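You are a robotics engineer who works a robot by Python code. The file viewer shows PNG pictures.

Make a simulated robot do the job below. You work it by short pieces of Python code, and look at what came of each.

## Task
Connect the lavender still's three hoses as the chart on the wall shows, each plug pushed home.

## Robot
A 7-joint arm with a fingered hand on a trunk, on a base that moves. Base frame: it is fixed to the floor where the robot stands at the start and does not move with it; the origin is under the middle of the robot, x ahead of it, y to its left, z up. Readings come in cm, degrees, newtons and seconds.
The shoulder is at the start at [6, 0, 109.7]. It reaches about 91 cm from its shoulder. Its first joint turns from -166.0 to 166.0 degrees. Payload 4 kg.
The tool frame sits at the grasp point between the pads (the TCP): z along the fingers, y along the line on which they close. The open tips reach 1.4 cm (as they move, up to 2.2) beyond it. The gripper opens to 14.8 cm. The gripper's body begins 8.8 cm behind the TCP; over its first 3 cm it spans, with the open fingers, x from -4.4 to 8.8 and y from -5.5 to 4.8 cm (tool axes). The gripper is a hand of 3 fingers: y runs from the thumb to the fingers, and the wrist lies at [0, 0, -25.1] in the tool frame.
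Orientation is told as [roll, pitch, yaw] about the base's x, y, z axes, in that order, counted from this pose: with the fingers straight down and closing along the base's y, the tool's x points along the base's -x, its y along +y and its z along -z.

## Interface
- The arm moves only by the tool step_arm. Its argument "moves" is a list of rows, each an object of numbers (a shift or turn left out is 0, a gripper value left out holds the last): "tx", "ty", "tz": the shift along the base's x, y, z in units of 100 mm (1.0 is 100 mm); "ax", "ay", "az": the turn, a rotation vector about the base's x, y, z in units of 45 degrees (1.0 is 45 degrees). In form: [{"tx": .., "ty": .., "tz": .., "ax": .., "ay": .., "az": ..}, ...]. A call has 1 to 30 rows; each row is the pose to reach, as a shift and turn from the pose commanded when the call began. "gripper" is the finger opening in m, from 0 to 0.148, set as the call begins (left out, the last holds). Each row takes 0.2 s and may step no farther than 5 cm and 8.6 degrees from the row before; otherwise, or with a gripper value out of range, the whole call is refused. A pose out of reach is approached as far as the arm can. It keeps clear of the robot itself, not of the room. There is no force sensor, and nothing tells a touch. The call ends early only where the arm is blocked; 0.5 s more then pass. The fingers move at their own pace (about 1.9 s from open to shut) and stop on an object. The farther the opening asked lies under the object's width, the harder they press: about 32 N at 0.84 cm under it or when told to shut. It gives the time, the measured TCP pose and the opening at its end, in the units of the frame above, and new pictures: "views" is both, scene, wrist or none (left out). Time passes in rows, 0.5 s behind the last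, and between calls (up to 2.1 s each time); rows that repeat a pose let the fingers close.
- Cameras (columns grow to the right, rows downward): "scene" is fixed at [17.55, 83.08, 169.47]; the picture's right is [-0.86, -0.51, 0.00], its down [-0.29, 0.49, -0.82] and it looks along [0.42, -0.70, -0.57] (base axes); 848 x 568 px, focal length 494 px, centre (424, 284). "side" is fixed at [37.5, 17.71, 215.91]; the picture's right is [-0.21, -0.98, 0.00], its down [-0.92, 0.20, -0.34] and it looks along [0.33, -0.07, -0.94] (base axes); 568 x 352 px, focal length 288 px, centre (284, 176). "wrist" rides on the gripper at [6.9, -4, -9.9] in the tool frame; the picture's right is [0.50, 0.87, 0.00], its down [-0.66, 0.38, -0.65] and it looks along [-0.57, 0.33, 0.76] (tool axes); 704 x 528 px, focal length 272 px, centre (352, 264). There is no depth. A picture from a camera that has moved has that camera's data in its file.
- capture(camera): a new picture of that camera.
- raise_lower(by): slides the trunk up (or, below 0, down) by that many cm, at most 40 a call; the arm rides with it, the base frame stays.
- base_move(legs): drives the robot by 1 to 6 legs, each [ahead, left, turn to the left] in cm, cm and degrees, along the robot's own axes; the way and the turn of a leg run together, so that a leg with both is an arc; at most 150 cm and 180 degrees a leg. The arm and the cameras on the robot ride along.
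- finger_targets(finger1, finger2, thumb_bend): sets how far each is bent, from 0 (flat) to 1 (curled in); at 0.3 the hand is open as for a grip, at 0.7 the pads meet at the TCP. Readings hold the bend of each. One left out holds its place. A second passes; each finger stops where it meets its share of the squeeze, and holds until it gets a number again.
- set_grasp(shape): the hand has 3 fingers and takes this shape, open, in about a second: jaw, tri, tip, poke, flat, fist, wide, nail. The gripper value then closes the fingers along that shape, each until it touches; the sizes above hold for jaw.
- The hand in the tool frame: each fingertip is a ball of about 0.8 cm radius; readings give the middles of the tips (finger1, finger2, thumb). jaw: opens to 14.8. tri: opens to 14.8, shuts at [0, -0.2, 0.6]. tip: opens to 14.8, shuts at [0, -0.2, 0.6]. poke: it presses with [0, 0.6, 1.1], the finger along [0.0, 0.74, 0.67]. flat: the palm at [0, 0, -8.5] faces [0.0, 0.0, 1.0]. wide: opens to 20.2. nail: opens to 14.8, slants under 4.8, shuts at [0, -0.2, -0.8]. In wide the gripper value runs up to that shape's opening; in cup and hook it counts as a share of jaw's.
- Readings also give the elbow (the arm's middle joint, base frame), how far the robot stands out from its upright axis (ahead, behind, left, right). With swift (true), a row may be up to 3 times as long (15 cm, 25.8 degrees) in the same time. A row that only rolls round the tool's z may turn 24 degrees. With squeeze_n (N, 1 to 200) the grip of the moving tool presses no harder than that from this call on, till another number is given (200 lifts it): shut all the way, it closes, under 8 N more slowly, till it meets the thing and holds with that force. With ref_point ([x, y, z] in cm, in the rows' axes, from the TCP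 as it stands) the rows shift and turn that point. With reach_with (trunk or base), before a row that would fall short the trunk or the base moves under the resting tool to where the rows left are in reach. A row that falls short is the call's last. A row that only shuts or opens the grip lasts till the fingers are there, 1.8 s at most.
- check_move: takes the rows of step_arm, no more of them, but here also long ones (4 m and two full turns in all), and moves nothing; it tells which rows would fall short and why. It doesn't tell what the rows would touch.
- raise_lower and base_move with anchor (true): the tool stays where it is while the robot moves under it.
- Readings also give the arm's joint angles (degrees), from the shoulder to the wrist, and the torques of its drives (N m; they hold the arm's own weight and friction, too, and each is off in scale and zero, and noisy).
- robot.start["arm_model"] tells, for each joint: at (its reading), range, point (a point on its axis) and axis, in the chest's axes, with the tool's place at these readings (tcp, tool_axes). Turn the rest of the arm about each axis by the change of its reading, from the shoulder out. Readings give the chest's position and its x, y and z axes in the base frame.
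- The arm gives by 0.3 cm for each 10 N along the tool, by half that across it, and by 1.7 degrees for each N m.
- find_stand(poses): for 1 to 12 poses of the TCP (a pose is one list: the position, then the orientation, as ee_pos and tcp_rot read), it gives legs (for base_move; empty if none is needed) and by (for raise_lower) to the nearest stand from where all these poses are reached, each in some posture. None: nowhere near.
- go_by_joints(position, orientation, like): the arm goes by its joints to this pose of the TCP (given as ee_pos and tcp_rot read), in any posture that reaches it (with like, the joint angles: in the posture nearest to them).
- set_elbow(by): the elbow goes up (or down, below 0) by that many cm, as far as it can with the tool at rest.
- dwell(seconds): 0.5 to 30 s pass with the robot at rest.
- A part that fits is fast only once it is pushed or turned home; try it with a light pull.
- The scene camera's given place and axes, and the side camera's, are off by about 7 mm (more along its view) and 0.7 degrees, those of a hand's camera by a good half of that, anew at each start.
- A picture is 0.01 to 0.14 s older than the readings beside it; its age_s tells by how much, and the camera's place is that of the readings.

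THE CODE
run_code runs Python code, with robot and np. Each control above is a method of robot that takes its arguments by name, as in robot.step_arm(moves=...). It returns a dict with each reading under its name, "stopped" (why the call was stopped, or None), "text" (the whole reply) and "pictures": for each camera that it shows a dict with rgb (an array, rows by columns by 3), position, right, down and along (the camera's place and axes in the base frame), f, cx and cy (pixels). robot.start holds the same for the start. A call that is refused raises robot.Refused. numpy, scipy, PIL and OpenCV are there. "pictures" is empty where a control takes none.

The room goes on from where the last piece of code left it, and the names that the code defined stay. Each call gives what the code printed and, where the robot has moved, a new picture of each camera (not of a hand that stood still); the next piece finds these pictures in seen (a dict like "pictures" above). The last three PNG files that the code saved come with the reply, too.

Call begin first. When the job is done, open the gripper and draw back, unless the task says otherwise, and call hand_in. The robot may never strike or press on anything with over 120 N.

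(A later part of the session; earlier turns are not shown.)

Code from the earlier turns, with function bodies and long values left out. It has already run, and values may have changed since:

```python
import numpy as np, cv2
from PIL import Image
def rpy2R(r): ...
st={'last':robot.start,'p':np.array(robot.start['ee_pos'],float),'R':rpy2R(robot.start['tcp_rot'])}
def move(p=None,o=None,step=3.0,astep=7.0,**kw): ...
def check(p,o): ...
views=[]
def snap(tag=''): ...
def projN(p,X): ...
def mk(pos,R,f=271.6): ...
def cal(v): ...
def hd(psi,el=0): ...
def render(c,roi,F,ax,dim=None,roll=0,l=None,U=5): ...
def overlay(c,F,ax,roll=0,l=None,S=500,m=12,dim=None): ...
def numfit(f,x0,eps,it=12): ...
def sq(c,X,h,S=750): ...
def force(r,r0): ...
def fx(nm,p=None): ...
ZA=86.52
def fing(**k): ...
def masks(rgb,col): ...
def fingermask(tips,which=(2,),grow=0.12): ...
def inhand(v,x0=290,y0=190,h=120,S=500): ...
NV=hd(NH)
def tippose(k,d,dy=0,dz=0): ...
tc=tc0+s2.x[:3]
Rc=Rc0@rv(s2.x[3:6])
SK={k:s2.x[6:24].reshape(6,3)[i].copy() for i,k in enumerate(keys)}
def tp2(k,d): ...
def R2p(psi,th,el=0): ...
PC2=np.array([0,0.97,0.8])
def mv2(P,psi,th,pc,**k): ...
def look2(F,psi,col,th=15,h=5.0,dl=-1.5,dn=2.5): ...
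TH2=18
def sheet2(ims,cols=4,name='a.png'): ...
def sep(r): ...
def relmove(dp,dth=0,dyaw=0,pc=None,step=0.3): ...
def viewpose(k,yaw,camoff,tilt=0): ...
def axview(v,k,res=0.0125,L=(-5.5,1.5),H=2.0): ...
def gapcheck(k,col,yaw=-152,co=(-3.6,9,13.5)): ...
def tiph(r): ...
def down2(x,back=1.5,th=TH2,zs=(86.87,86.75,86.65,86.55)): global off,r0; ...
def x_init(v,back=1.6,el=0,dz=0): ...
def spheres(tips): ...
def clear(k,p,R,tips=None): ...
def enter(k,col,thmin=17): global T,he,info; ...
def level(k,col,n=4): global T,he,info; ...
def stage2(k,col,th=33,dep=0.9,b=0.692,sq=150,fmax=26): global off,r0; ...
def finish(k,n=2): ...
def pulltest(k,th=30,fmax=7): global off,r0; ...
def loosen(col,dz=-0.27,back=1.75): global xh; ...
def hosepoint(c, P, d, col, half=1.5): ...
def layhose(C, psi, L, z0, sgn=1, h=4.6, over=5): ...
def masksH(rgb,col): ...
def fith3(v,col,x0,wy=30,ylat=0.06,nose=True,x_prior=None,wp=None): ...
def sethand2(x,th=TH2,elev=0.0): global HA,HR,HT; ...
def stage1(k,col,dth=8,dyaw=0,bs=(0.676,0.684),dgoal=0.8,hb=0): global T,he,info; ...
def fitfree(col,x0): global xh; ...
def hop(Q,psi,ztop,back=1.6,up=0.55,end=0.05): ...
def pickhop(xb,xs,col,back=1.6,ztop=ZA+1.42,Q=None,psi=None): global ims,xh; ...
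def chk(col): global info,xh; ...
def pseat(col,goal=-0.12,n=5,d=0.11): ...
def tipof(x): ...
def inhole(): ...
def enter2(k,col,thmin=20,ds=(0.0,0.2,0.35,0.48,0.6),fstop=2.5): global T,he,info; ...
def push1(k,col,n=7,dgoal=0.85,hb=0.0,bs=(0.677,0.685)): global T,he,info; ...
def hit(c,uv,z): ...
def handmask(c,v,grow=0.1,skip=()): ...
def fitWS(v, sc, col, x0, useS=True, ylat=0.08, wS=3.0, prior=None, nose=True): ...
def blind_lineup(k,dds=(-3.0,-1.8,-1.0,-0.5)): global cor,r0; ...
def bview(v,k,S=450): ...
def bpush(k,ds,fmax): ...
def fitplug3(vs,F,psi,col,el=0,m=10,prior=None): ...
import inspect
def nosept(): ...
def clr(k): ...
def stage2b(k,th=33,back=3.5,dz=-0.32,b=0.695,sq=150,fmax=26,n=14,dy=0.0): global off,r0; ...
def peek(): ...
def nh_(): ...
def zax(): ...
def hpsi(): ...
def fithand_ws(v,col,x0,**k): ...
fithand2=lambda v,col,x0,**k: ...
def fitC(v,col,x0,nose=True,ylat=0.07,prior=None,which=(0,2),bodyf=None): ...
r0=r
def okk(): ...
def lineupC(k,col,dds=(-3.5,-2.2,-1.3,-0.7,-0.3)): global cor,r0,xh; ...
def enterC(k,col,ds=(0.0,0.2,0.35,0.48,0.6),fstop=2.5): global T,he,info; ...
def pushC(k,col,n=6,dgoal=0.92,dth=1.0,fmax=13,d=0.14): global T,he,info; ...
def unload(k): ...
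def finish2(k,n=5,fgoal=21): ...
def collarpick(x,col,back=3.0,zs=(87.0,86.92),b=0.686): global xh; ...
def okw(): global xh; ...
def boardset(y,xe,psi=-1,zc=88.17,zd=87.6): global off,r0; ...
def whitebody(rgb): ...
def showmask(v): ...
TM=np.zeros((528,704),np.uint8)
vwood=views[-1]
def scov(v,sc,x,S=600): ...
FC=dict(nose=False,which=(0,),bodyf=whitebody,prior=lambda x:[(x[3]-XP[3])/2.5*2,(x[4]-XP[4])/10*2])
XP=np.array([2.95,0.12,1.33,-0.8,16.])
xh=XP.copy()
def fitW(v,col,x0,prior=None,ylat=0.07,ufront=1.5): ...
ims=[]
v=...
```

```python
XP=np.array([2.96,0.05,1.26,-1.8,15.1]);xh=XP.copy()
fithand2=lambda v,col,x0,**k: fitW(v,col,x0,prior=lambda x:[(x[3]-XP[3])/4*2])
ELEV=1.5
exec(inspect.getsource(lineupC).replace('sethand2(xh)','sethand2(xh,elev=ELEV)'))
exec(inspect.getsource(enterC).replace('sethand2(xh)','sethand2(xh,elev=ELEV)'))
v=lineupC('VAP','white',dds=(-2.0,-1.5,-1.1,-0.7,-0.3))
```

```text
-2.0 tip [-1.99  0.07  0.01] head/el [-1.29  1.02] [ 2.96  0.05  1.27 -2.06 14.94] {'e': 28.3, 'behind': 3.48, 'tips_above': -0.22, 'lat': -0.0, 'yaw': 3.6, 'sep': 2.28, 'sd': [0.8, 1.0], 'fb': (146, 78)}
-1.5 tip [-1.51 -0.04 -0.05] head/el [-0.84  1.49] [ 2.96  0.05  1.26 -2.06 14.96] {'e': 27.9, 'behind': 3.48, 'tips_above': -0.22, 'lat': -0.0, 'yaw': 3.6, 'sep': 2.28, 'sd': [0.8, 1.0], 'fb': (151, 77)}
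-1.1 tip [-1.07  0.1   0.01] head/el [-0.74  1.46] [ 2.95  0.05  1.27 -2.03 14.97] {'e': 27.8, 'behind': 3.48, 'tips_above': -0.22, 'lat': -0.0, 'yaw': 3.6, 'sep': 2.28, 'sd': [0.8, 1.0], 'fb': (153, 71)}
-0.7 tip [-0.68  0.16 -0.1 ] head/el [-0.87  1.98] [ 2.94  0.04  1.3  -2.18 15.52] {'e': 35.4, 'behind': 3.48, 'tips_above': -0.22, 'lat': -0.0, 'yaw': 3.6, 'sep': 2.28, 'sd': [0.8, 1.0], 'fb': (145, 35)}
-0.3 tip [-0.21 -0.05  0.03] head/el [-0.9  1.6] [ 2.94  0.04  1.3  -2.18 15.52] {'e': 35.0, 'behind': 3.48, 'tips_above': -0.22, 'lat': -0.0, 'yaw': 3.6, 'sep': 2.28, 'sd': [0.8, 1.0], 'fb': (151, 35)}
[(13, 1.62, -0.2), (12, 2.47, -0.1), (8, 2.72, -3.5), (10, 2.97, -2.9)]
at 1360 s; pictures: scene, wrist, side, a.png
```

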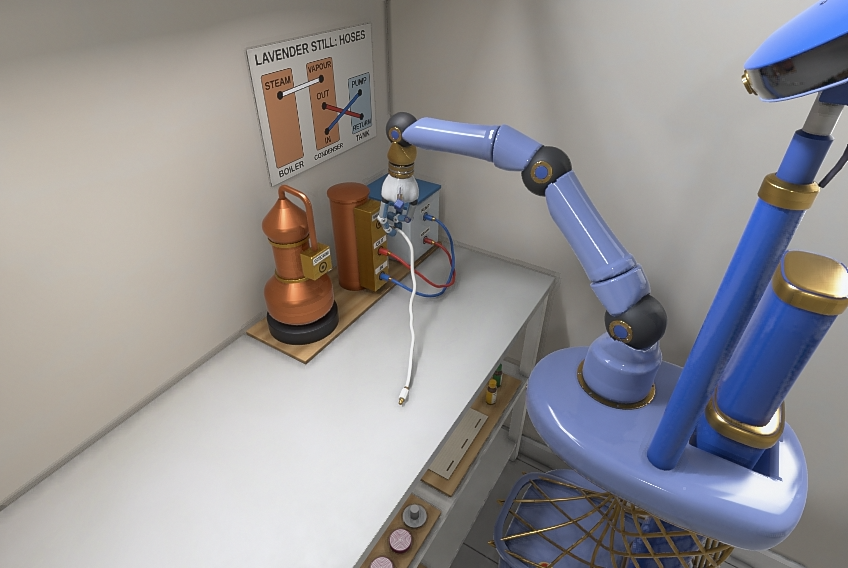

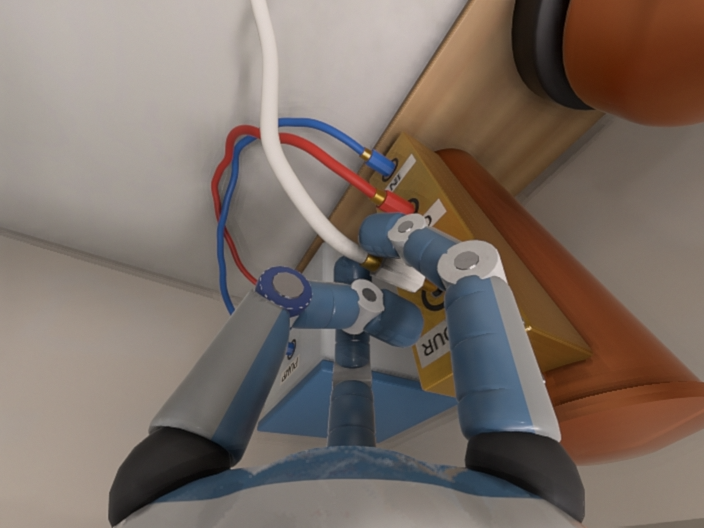

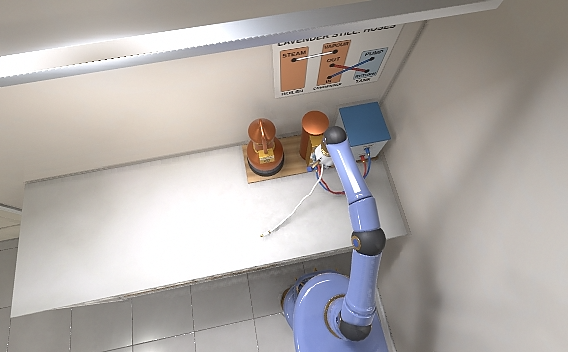

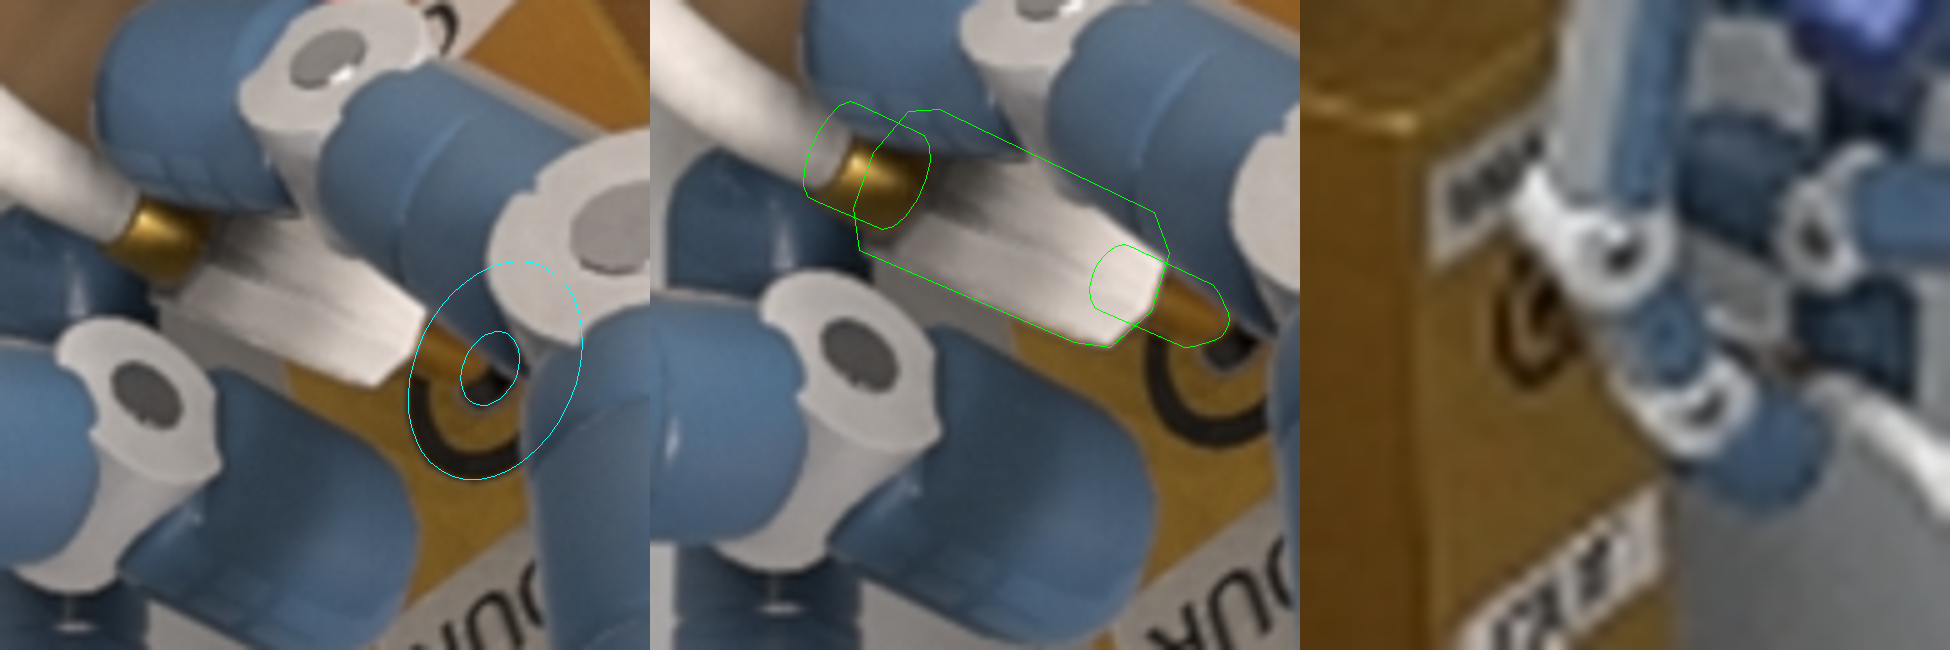

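```python
ims=[]
def clr(k):
    S=spheres(st['last']['fingertips']);W=cal(views[-1])['tp']+S[:,:3]@st['R'].T;d=(SK[k]-W)@NV-S[:,3]
    if k in('VAP','STEAM'): d[13]+=1.0   # palm is above the block's top there
    i=np.argsort(d)[:4]
    return [(int(j),round(float(d[j]),2),round(float(W[j,1]-SK[k][1]),1)) for j in i]
ok=enterC('VAP','white');print(ok,xh,clr('VAP'))
if ok: print(pushC('VAP','white',n=9,dgoal=1.1,dth=1.2,fmax=9.5))
sheet2(ims[-8:],4)
```

```text
0.0 [[1.31, 0.63, 0.49], [-0.96, 0.74, 0.61]]
  tip [ 0.03 -0.08  0.05] head/el [-0.89  1.6 ] {'e': 32.9, 'behind': 3.48, 'tips_above': -0.22, 'lat': -0.0, 'yaw': 3.6, 'sep': 2.28, 'sd': [0.8, 1.0], 'fb': (146, 33)} F [ 1.46  0.05 -1.03]
0.2 [[1.31, 0.63, 0.49], [-0.96, 0.74, 0.61]]
  tip [ 0.2  -0.03  0.03] head/el [-0.57  1.64] {'e': 30.9, 'behind': 3.48, 'tips_above': -0.23, 'lat': -0.0, 'yaw': 3.6, 'sep': 2.28, 'sd': [0.8, 1.0], 'fb': (149, 32)} F [ 0.31 -0.42 -0.46]
0.35 [[1.31, 0.63, 0.49], [-0.86, 0.71, 0.4]]
  tip [ 0.31 -0.03  0.04] head/el [-1.14  0.72] {'e': 29.3, 'behind': 3.45, 'tips_above': -0.18, 'lat': -0.01, 'yaw': 1.3, 'sep': 2.17, 'sd': [0.8, 0.9], 'fb': (144, 31)} F [ 0.65 -0.16  0.28]
0.48 [[1.31, 0.63, 0.49], [-0.86, 0.71, 0.4]]
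  tip [ 0.31 -0.03  0.04] head/el [-1.14  0.72] {'e': 30.4, 'behind': 3.45, 'tips_above': -0.18, 'lat': -0.01, 'yaw': 1.3, 'sep': 2.17, 'sd': [0.8, 0.9], 'fb': (153, 34)} F [ 1.41 -0.02 -0.26]
0.6 [[1.31, 0.63, 0.49], [-0.86, 0.71, 0.4]]
  tip [ 0.4  -0.03  0.03] head/el [-0.71  1.37] {'e': 30.9, 'behind': 3.4, 'tips_above': -0.19, 'lat': -0.01, 'yaw': 1.3, 'sep': 2.17, 'sd': [0.8, 1.0], 'fb': (119, 24)} F [1.78 0.01 0.51]
True [ 2.83  0.1   1.34 -2.03 15.38] [(12, 1.74, -0.1), (13, 1.9, -0.3), (8, 2.01, -3.5), (10, 2.28, -2.9)]
  tip [0.4  0.01 0.03] head/el [-1.93 -0.05] {'e': 30.5, 'behind': 3.44, 'tips_above': -0.18, 'lat': -0.0, 'yaw': -2.2, 'sep': 2.21, 'sd': [0.8, 1.0], 'fb': (136, 27)} F [ 3.31 -0.31  0.03]
    [ 2.86 -0.    1.15 -3.17 12.86] [[1.29, 0.64, 0.5], [-0.92, 0.57, 0.44]] [(12, 1.79, 0.0), (13, 2.1, -0.1)]
  tip [ 0.5  -0.04 -0.04] head/el [-1.06  0.5 ] {'e': 21.3, 'behind': 3.43, 'tips_above': -0.18, 'lat': -0.01, 'yaw': -0.3, 'sep': 2.17, 'sd': [0.8, 1.0], 'fb': (145, 29)} F [ 4.57 -0.19  0.36]
    [ 2.82  0.03  1.1  -2.21 12.44] [[1.25, 0.56, 0.51], [-0.92, 0.57, 0.44]] [(12, 1.79, -0.1), (8, 2.07, -3.5)]
  tip [ 0.51 -0.08 -0.03] head/el [-1.1   0.25] {'e': 23.4, 'behind': 3.4, 'tips_above': -0.23, 'lat': -0.01, 'yaw': -2.8, 'sep': 2.15, 'sd': [0.8, 0.9], 'fb': (153, 31)} F [ 5.85 -0.3  -0.15]
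    [ 2.76  0.04  1.04 -2.16 11.16] [[1.25, 0.56, 0.51], [-0.9, 0.46, 0.48]] [(12, 1.79, -0.1), (8, 2.13, -3.5)]
  tip [ 0.59 -0.02  0.07] head/el [-0.96 -0.55] {'e': 22.4, 'behind': 3.36, 'tips_above': -0.3, 'lat': -0.0, 'yaw': 3.0, 'sep': 2.26, 'sd': [0.8, 0.9], 'fb': (132, 22)} F [ 7.76 -0.17 -0.53]
    [ 2.62  0.07  0.97 -2.66  8.91] [[1.36, 0.35, 0.44], [-0.9, 0.46, 0.48]] [(12, 1.64, -0.1), (8, 1.97, -3.5)]
  tip [ 0.74 -0.01  0.02] head/el [-0.03 -0.36] {'e': 20.5, 'behind': 3.4, 'tips_above': -0.3, 'lat': -0.0, 'yaw': 3.0, 'sep': 2.26, 'sd': [0.8, 1.0], 'fb': (146, 22)} F [ 6.59 -0.14 -1.15]
    [ 2.68  0.13  0.92 -1.62  7.95] [[1.36, 0.35, 0.44], [-0.9, 0.46, 0.48]] [(12, 1.58, -0.2), (8, 1.95, -3.6)]
  tip [ 0.88 -0.11  0.03] head/el [-0.32 -0.42] {'e': 18.0, 'behind': 3.38, 'tips_above': -0.3, 'lat': -0.0, 'yaw': 3.0, 'sep': 2.26, 'sd': [0.8, 0.9], 'fb': (151, 22)} F [ 9.28  0.03 -1.91]
    [ 2.68  0.12  0.83 -1.77  6.58] [[1.36, 0.35, 0.44], [-0.9, 0.46, 0.48]] [(12, 1.44, -0.3), (8, 1.88, -3.6)]
  tip [ 0.96 -0.13  0.02] head/el [-0.15 -0.27] {'e': 20.3, 'behind': 3.37, 'tips_above': -0.3, 'lat': -0.0, 'yaw': 3.4, 'sep': 2.32, 'sd': [0.8, 0.9], 'fb': (152, 21)} F [ 9.94  0.16 -2.22]
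    [ 2.69  0.11  0.75 -1.6   5.79] [[1.36, 0.35, 0.44], [-0.95, 0.46, 0.55]] [(12, 1.45, -0.3), (8, 1.88, -3.7)]
True
at 1368 s; pictures: scene, wrist, side, a.png
```

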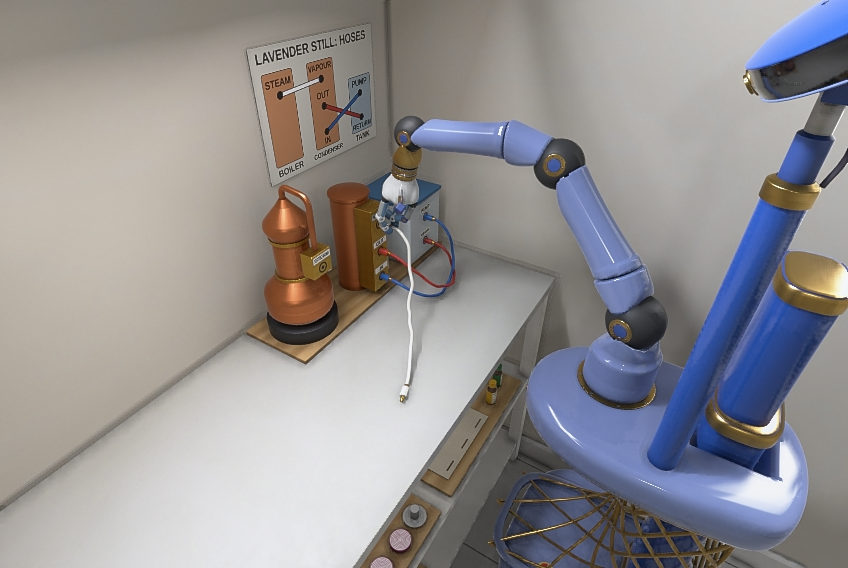

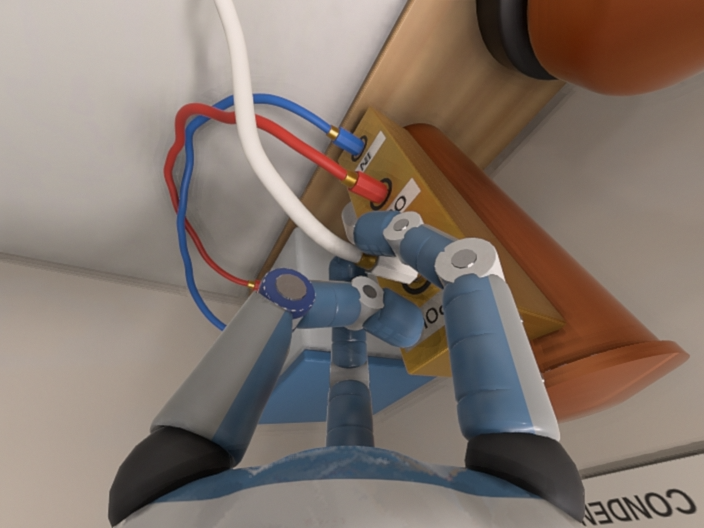

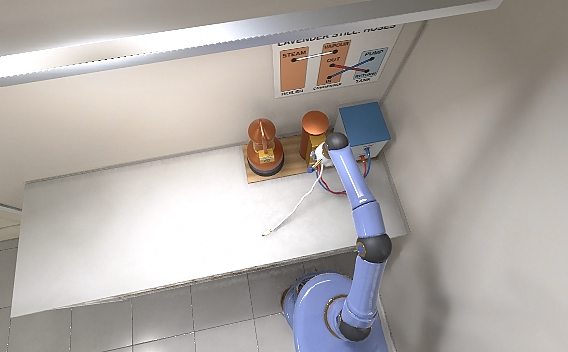

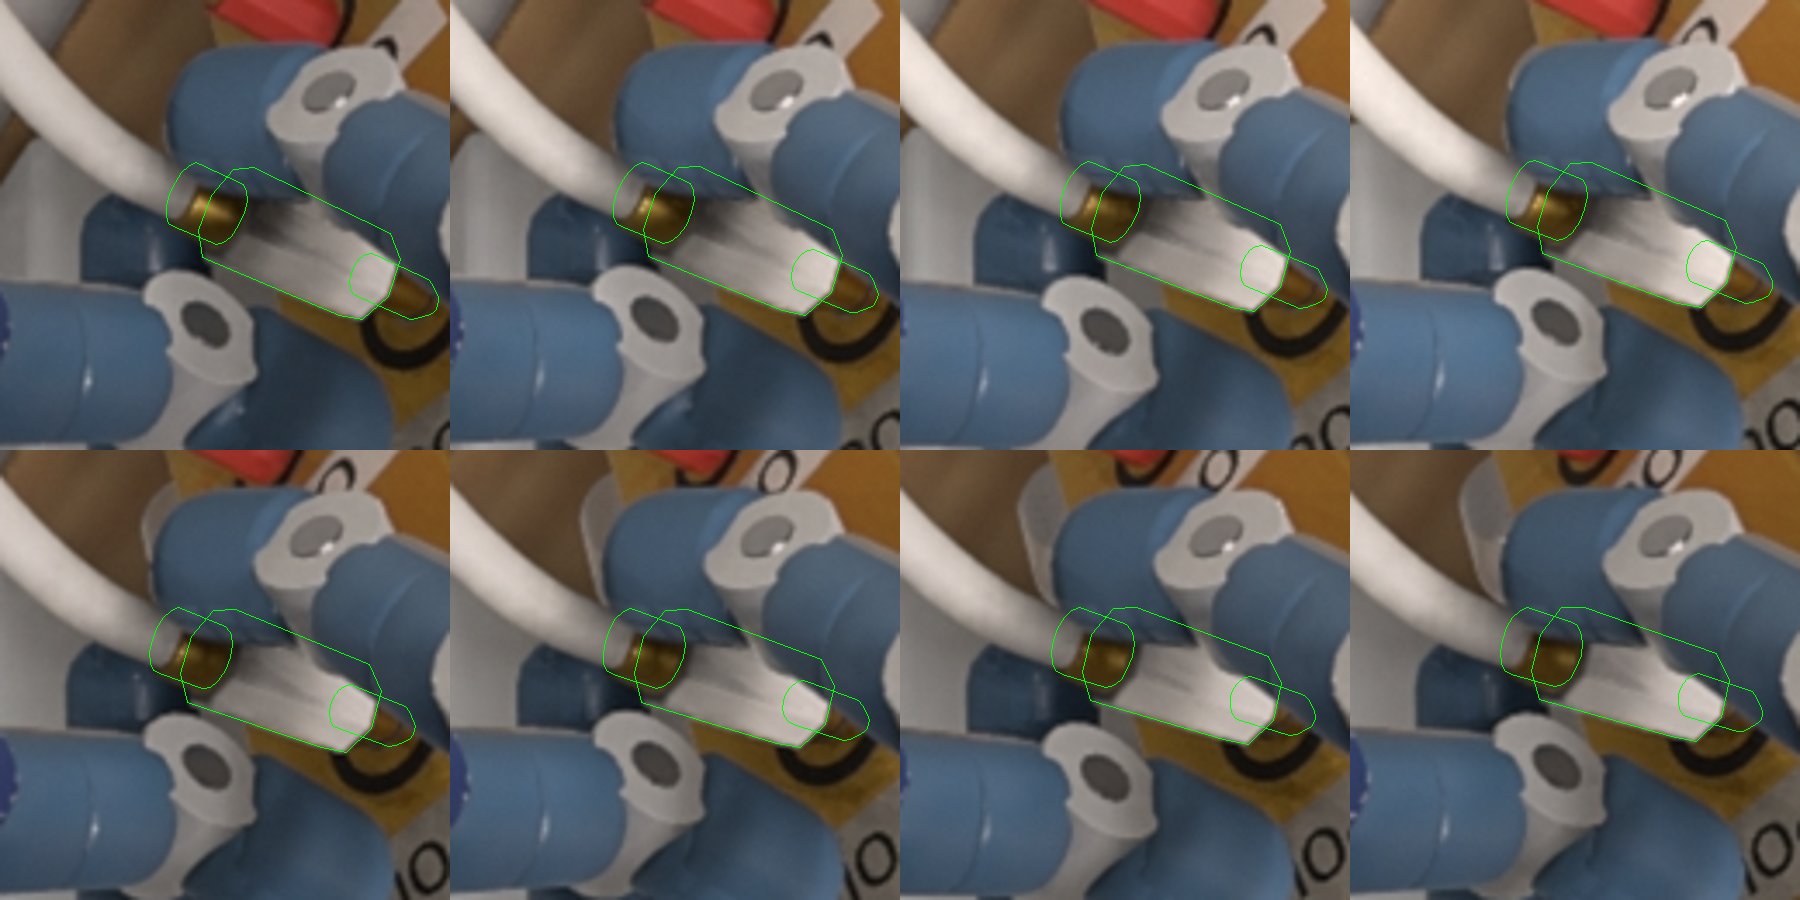

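```python
ims=[]
print(pushC('VAP','white',n=3,dgoal=1.2,dth=0,fmax=13,d=0.12))
def unload(k,dF=9):
    F0=force(st['last'],r0)@NV
    for i in range(4):
        r=relmove(-NV*0.17);F=force(r,r0);print(F)
        if F@NV<max(3.5,F0-dF): break
    r=fing(finger1=0.65,finger2=0.65);r=relmove(-NV*0.4);r=fing(finger1=0.633,finger2=0.633,thumb_bend=0.96);v=snap();print(r['fingertips'][:2],force(r,r0),clr(k));return v
v1=unload('VAP')
Image.fromarray(np.hstack([inhand(v1,320,210,130,480),cv2.resize(axview(v1,'VAP'),(840,480))])).save('a.png')
```

```text
tip [ 1.01 -0.07 -0.08] head/el [-0.46  0.35] {'e': 8.3, 'behind': 3.35, 'tips_above': -0.21, 'lat': -0.0, 'yaw': 5.4, 'sep': 2.23, 'sd': [0.8, 0.9], 'fb': (148, 21)} F [11.03 -0.2  -1.71]
    [ 2.64  0.04  0.74 -1.87  6.41] [[1.26, 0.31, 0.33], [-0.95, 0.46, 0.55]] [(12, 1.34, -0.2), (8, 1.78, -3.5)]
  tip [ 0.98 -0.08  0.02] head/el [-0.1  -0.08] {'e': 10.4, 'behind': 3.34, 'tips_above': -0.19, 'lat': -0.0, 'yaw': 0.3, 'sep': 2.13, 'sd': [0.8, 0.9], 'fb': (157, 25)} F [11.29 -0.26 -1.21]
    [ 2.53  0.1   0.74 -1.52  5.95] [[1.26, 0.31, 0.33], [-0.87, 0.3, 0.4]] [(12, 1.27, -0.3), (8, 1.78, -3.6)]
  tip [ 1.02 -0.14 -0.05] head/el [-0.59 -1.1 ] {'e': 7.2, 'behind': 3.3, 'tips_above': -0.26, 'lat': -0.0, 'yaw': 2.9, 'sep': 2.12, 'sd': [0.8, 0.9], 'fb': (141, 23)} F [13.26 -0.32 -1.52]
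    [ 2.46  0.05  0.67 -2.02  4.99] [[1.23, 0.2, 0.42], [-0.89, 0.3, 0.46]] [(12, 1.15, -0.2), (8, 1.67, -3.6)]
True
[10.3  -0.33 -1.73]
[ 6.65 -0.37 -1.29]
[ 6.17  0.27 -2.22]
[ 4.68 -0.3  -2.22]
[[1.79, 1.01, 0.53], [-1.74, 1.06, 0.62]] [ 3.49 -0.09 -2.74] [(12, 1.88, -0.0), (7, 1.88, -3.1), (10, 1.94, -3.4), (8, 2.0, -3.8)]
at 1374 s; pictures: scene, wrist, side, a.png
```

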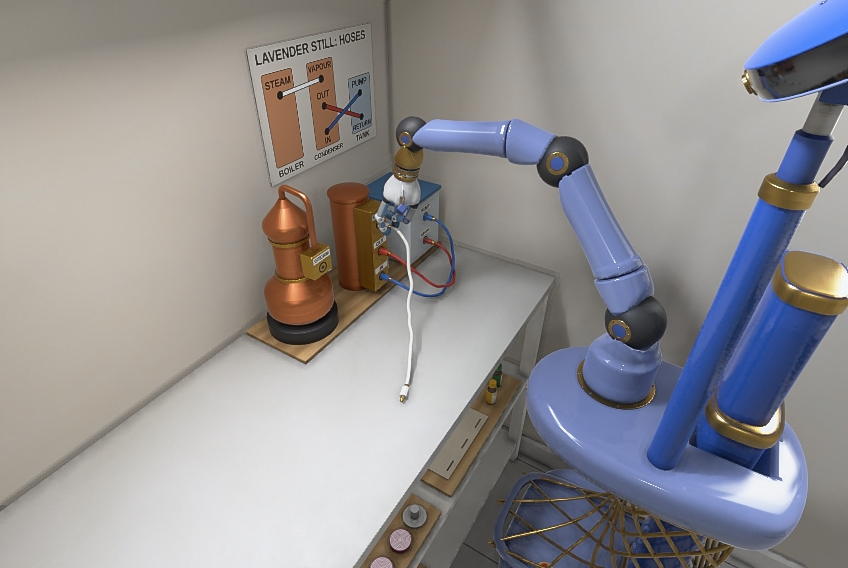

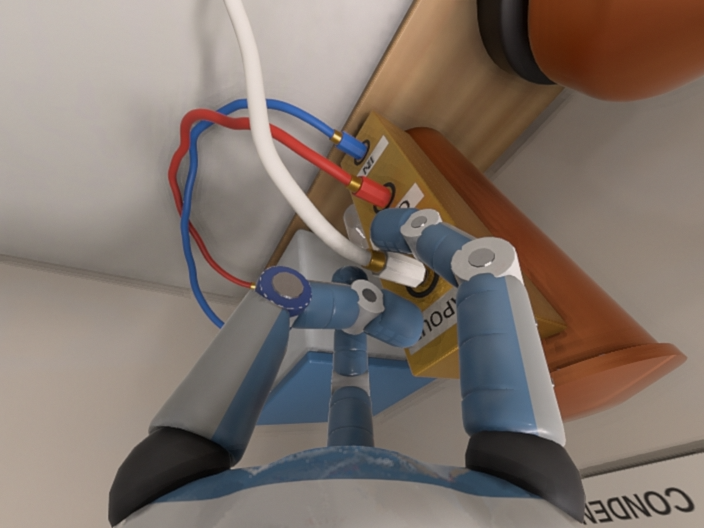

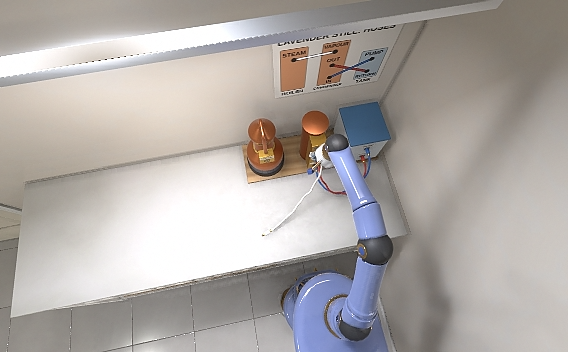

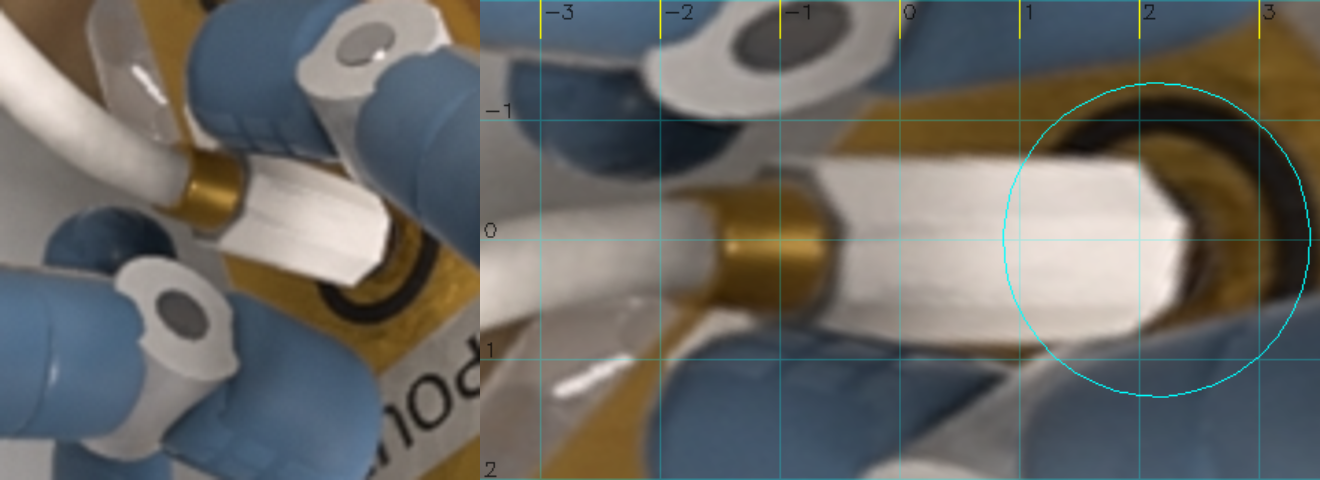

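```python
vs=stage2b('VAP',back=3.42,dz=-0.22,fmax=33,n=16)
sheet2([inhand(v,310,205,120,300) for v in vs],6)
```

```text
[0.68, 0.68, 0.99] [[1.12, 0.49, 0.71], [-0.94, 0.48, 0.69]] [[-3.79  1.21 -0.51]
 [-3.83 -0.85 -0.5 ]] [-1.7   0.11 -1.  ]
0 tips [-3.8  -3.77] [ 0.17 -0.38] sep 2.21 F [ 0.07  0.17 -0.19] lag 0.02 None
1 tips [-3.68 -3.75] [ 0.2  -0.38] sep 2.2 F [0.21 0.46 1.26] lag 0.01 None
2 tips [-3.68 -3.74] [ 0.17 -0.35] sep 2.15 F [ 1.18 -0.31  0.96] lag 0.11 None
3 tips [-3.58 -3.68] [ 0.08 -0.31] sep 2.15 F [ 4.51 -0.26  0.3 ] lag 0.16 None
4 tips [-3.71 -3.72] [ 0.12 -0.29] sep 2.12 F [ 4.71 -0.04  0.75] lag 0.22 None
5 tips [-3.66 -3.71] [ 0.21 -0.39] sep 2.12 F [ 6.35 -0.15  1.26] lag 0.27 None
6 tips [-3.41 -3.47] [ 0.13 -0.45] sep 2.23 F [13.19 -0.61  2.82] lag 0.44 None
7 tips [-3.08 -2.98] [ 0.08 -0.14] sep 2.27 F [14.6  -0.72  3.07] lag 0.60 None
8 tips [-3.02 -2.89] [-0.05 -0.12] sep 2.1 F [14.37 -1.03  4.51] lag 0.66 None
9 tips [-2.96 -2.95] [ 0.05 -0.31] sep 2.16 F [ 4.1   0.94 -2.85] lag 0.21 None
10 tips [-2.9 -3. ] [ 0.05 -0.33] sep 2.02 F [13.79 -0.03  3.67] lag 0.53 None
at 1386 s; pictures: scene, wrist, side, a.png
```

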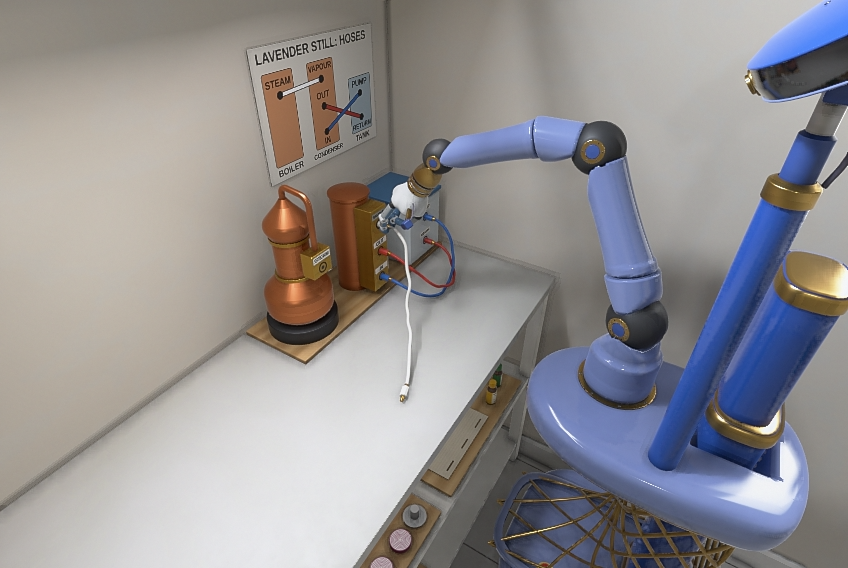

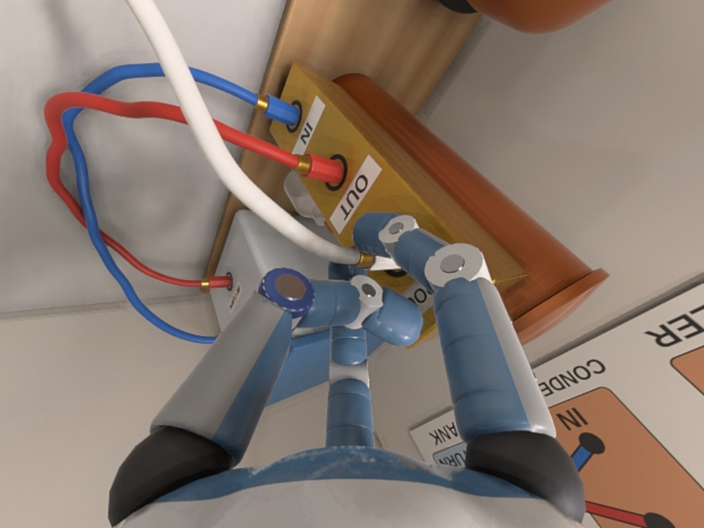

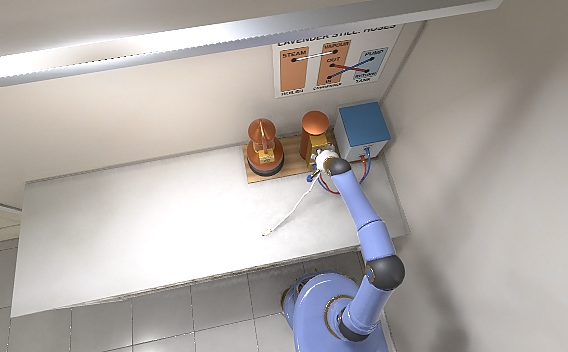

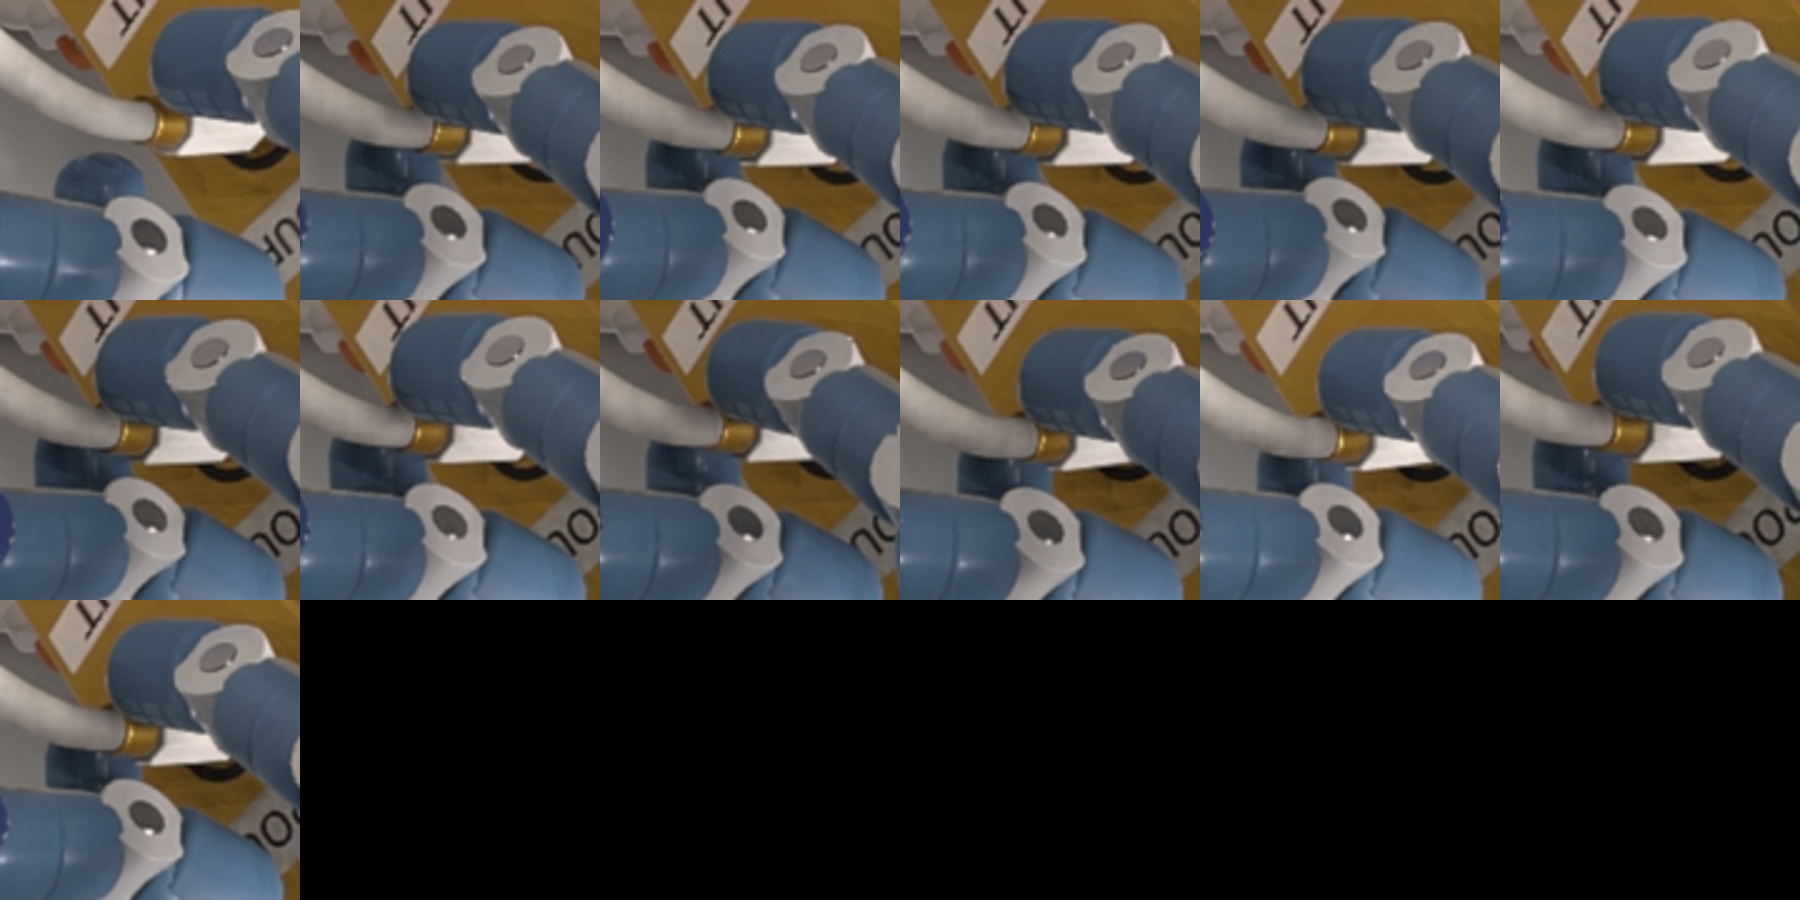

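```python
exec(inspect.getsource(finish2).replace('range(7)','range(4)'))
vs=finish2('VAP',n=4,fgoal=20)
r=move(st['p']-NV*0.8+[0,0,0.9],step=0.5);r=move(st['p']-NV*2+[0,0,3],step=1)
p,R,uv=viewpose('VAP',-152,(-3.6,9,13.5));print(check(p,R))
v2,im=gapcheck('VAP','white')
Image.fromarray(np.hstack([im,cv2.resize(axview(v2,'VAP'),(980,560))])).save('b.png')
```

```text
0 tips [-2.91 -2.87] [ 0.2  -0.33] sep 2.08 F [20.82 -0.19  1.05] lag 0.75 None [(7, 1.81, -2.1)]
3 [9.64 0.26 2.94]
every row is in reach
fingertips at the last pose, as now bent (base frame): [[76.9, -4.4, 111.3], [73.7, -6.2, 111.3], [76.0, -6.7, 115.0]]
at 1396 s; pictures: scene, wrist, side, b.png
```

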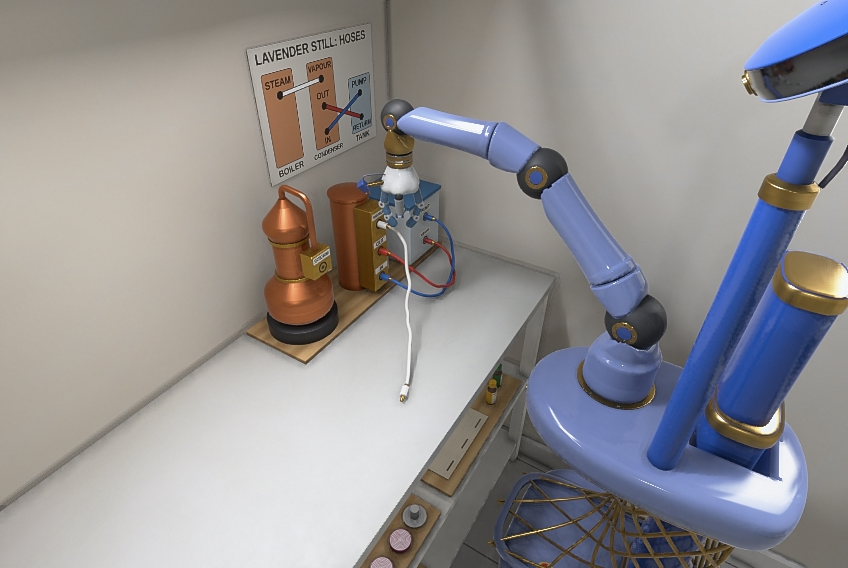

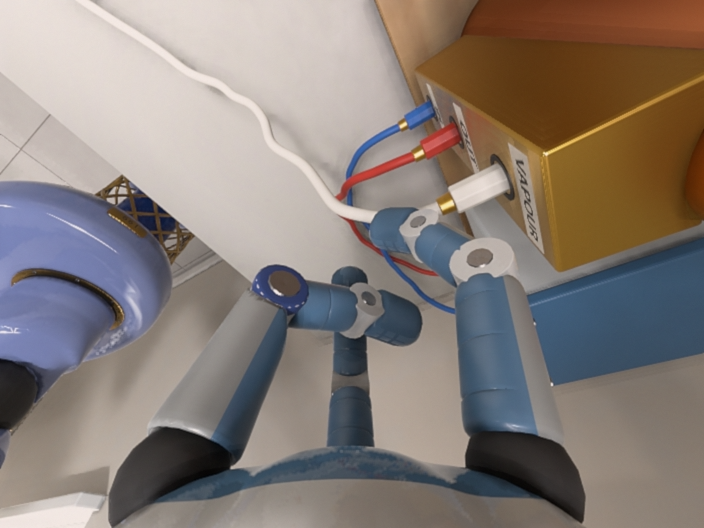

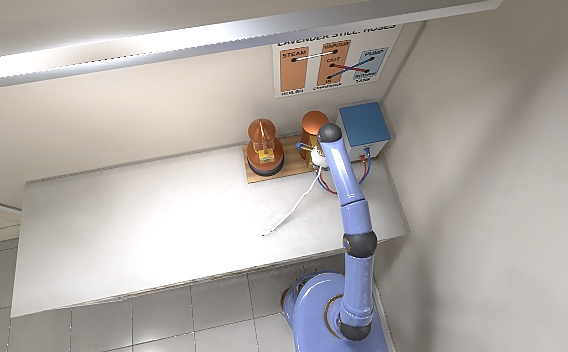

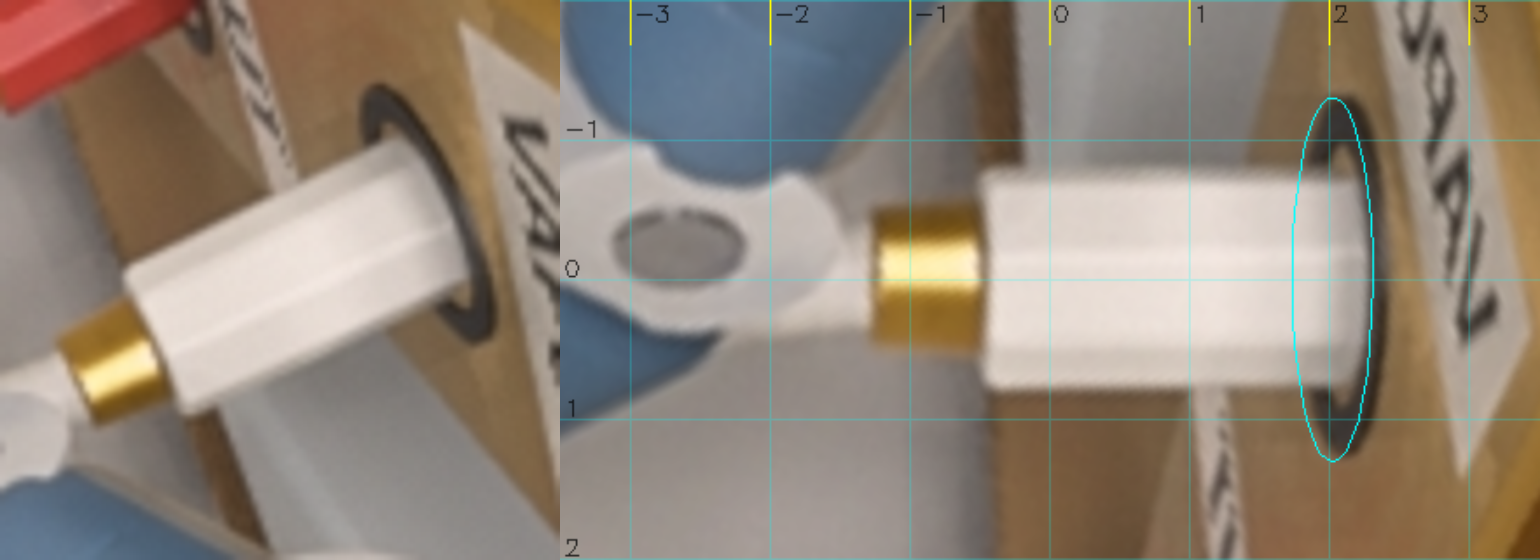

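```python
sc=fx('scene');P1=hit(sc,(403,398),ZA);P2=hit(sc,(407,386),ZA);print(P1,P2)
r=move(st['p']+[-3,1,3],step=2)
r=move([66,12,112],rpy2R((0,0,-70)),step=3)
r=move([59,21,104],rpy2R((0,0,10)),step=3)
psi0=np.degrees(np.arctan2(*(P1-P2)[1::-1]));print(psi0)
xw,v=look2(P1,psi0,'white',h=5.0)
c=cal(v);Image.fromarray(overlay(c,xw[:3],hd(xw[3],xw[4]),m=40,S=600)).save('a.png')
```

```text
[57.47 22.88 86.52] [58.58 19.49 86.52]
108.10429121304344
look [ 57.75  22.37  86.52 108.37  -0.07] 9
at 1405 s; pictures: scene, wrist, side, a.png
```

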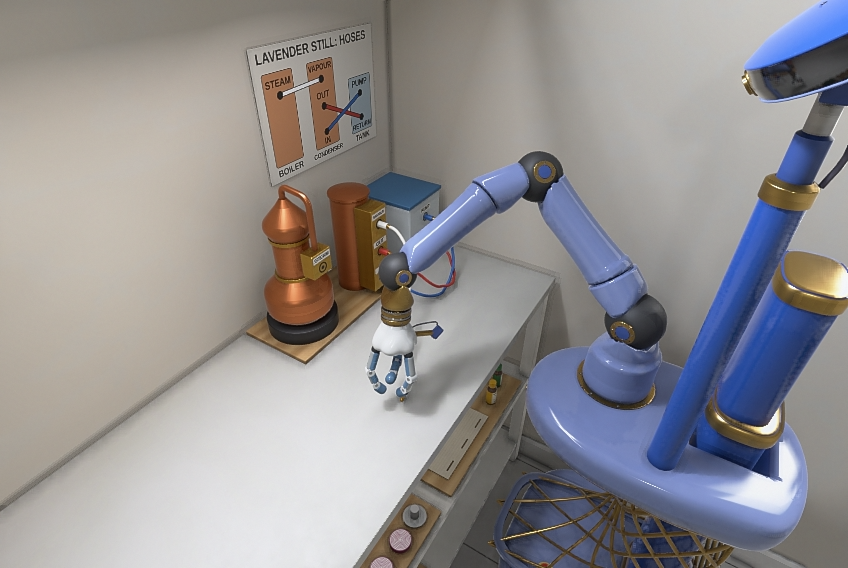

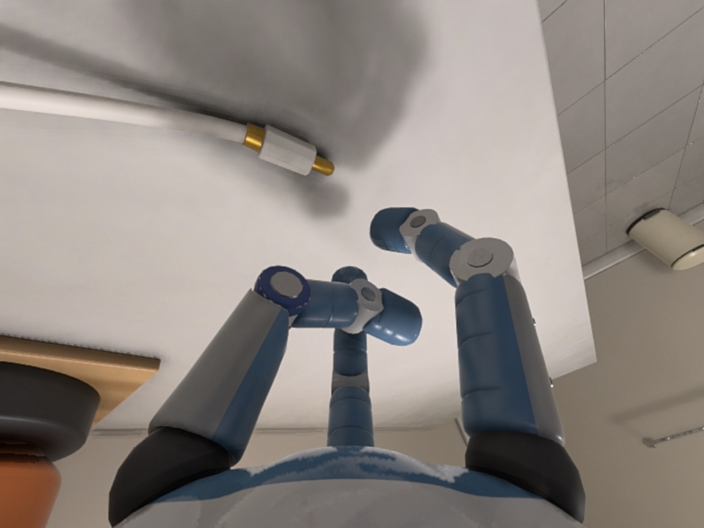

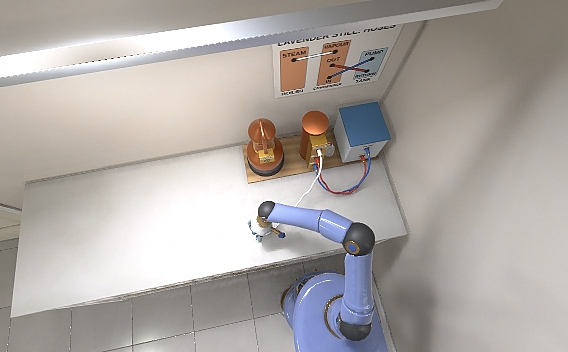

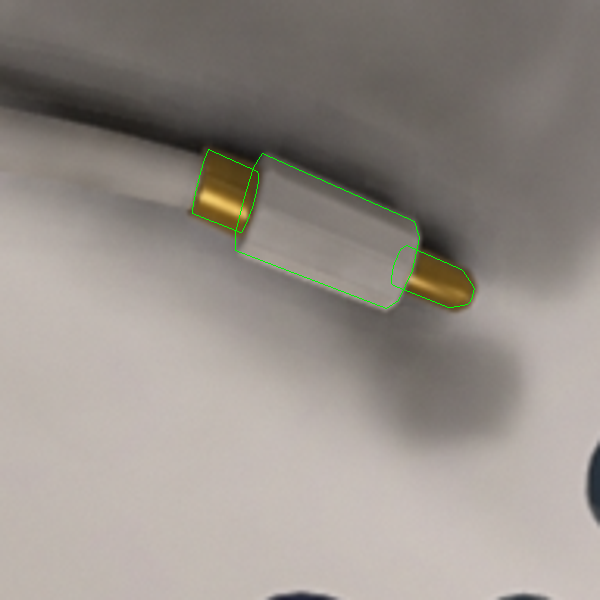

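```python
ims=[];THP=15
XP=np.array([3.0,0,0.1,0,5.]);FC=dict(nose=True,which=(0,),prior=lambda x:[(x[3]-XP[3])/5*2,(x[4]-XP[4])/5*2])
fithand2=lambda v,col,x0,**k: fitC(v,col,x0,**FC)
r=fing(finger1=0.644,finger2=0.644,thumb_bend=0.96)
r=collarpick(xw,'white')
if sep(r)<2.35:
    r=move(st['p']+[0.1,-0.2,0.5],step=0.3);ok=okw();print(ok,r['fingertips'][:2])
sheet2(ims,3)
```

```text
87.0 [1.48 1.42] [-0.05 -0.18  0.24]
86.92 [1.46 1.4 ] [ 0.2   0.27 -0.48]
[2.96 0.1  0.09 1.81 4.06] {'e': 11.5, 'behind': 3.05, 'tips_above': 0.37, 'lat': 0.0, 'yaw': 1.5, 'sep': 3.32, 'sd': [1.3, 1.5]}
[0.68, 0.68, 0.99] [[1.02, 0.49, 0.6], [-1.05, 0.45, 0.63]] [ 0.45  0.56 -1.99] [1.29 1.26]
[ 2.84 -0.01  0.11  0.13  5.63] {'e': 5.6, 'behind': 3.37, 'tips_above': 0.24, 'lat': -0.0, 'yaw': -0.8, 'sep': 2.07, 'sd': [2.3, 2.1]}
[ 2.98 -0.13  0.24  0.13  5.06] {'e': 21.3, 'behind': 3.22, 'tips_above': 0.17, 'lat': -0.0, 'yaw': -1.1, 'sep': 2.14, 'sd': [2.2, 2.1]}
True [[0.93, 0.79, 0.62], [-1.21, 0.76, 0.58]]
at 1414 s; pictures: scene, wrist, side, a.png
```

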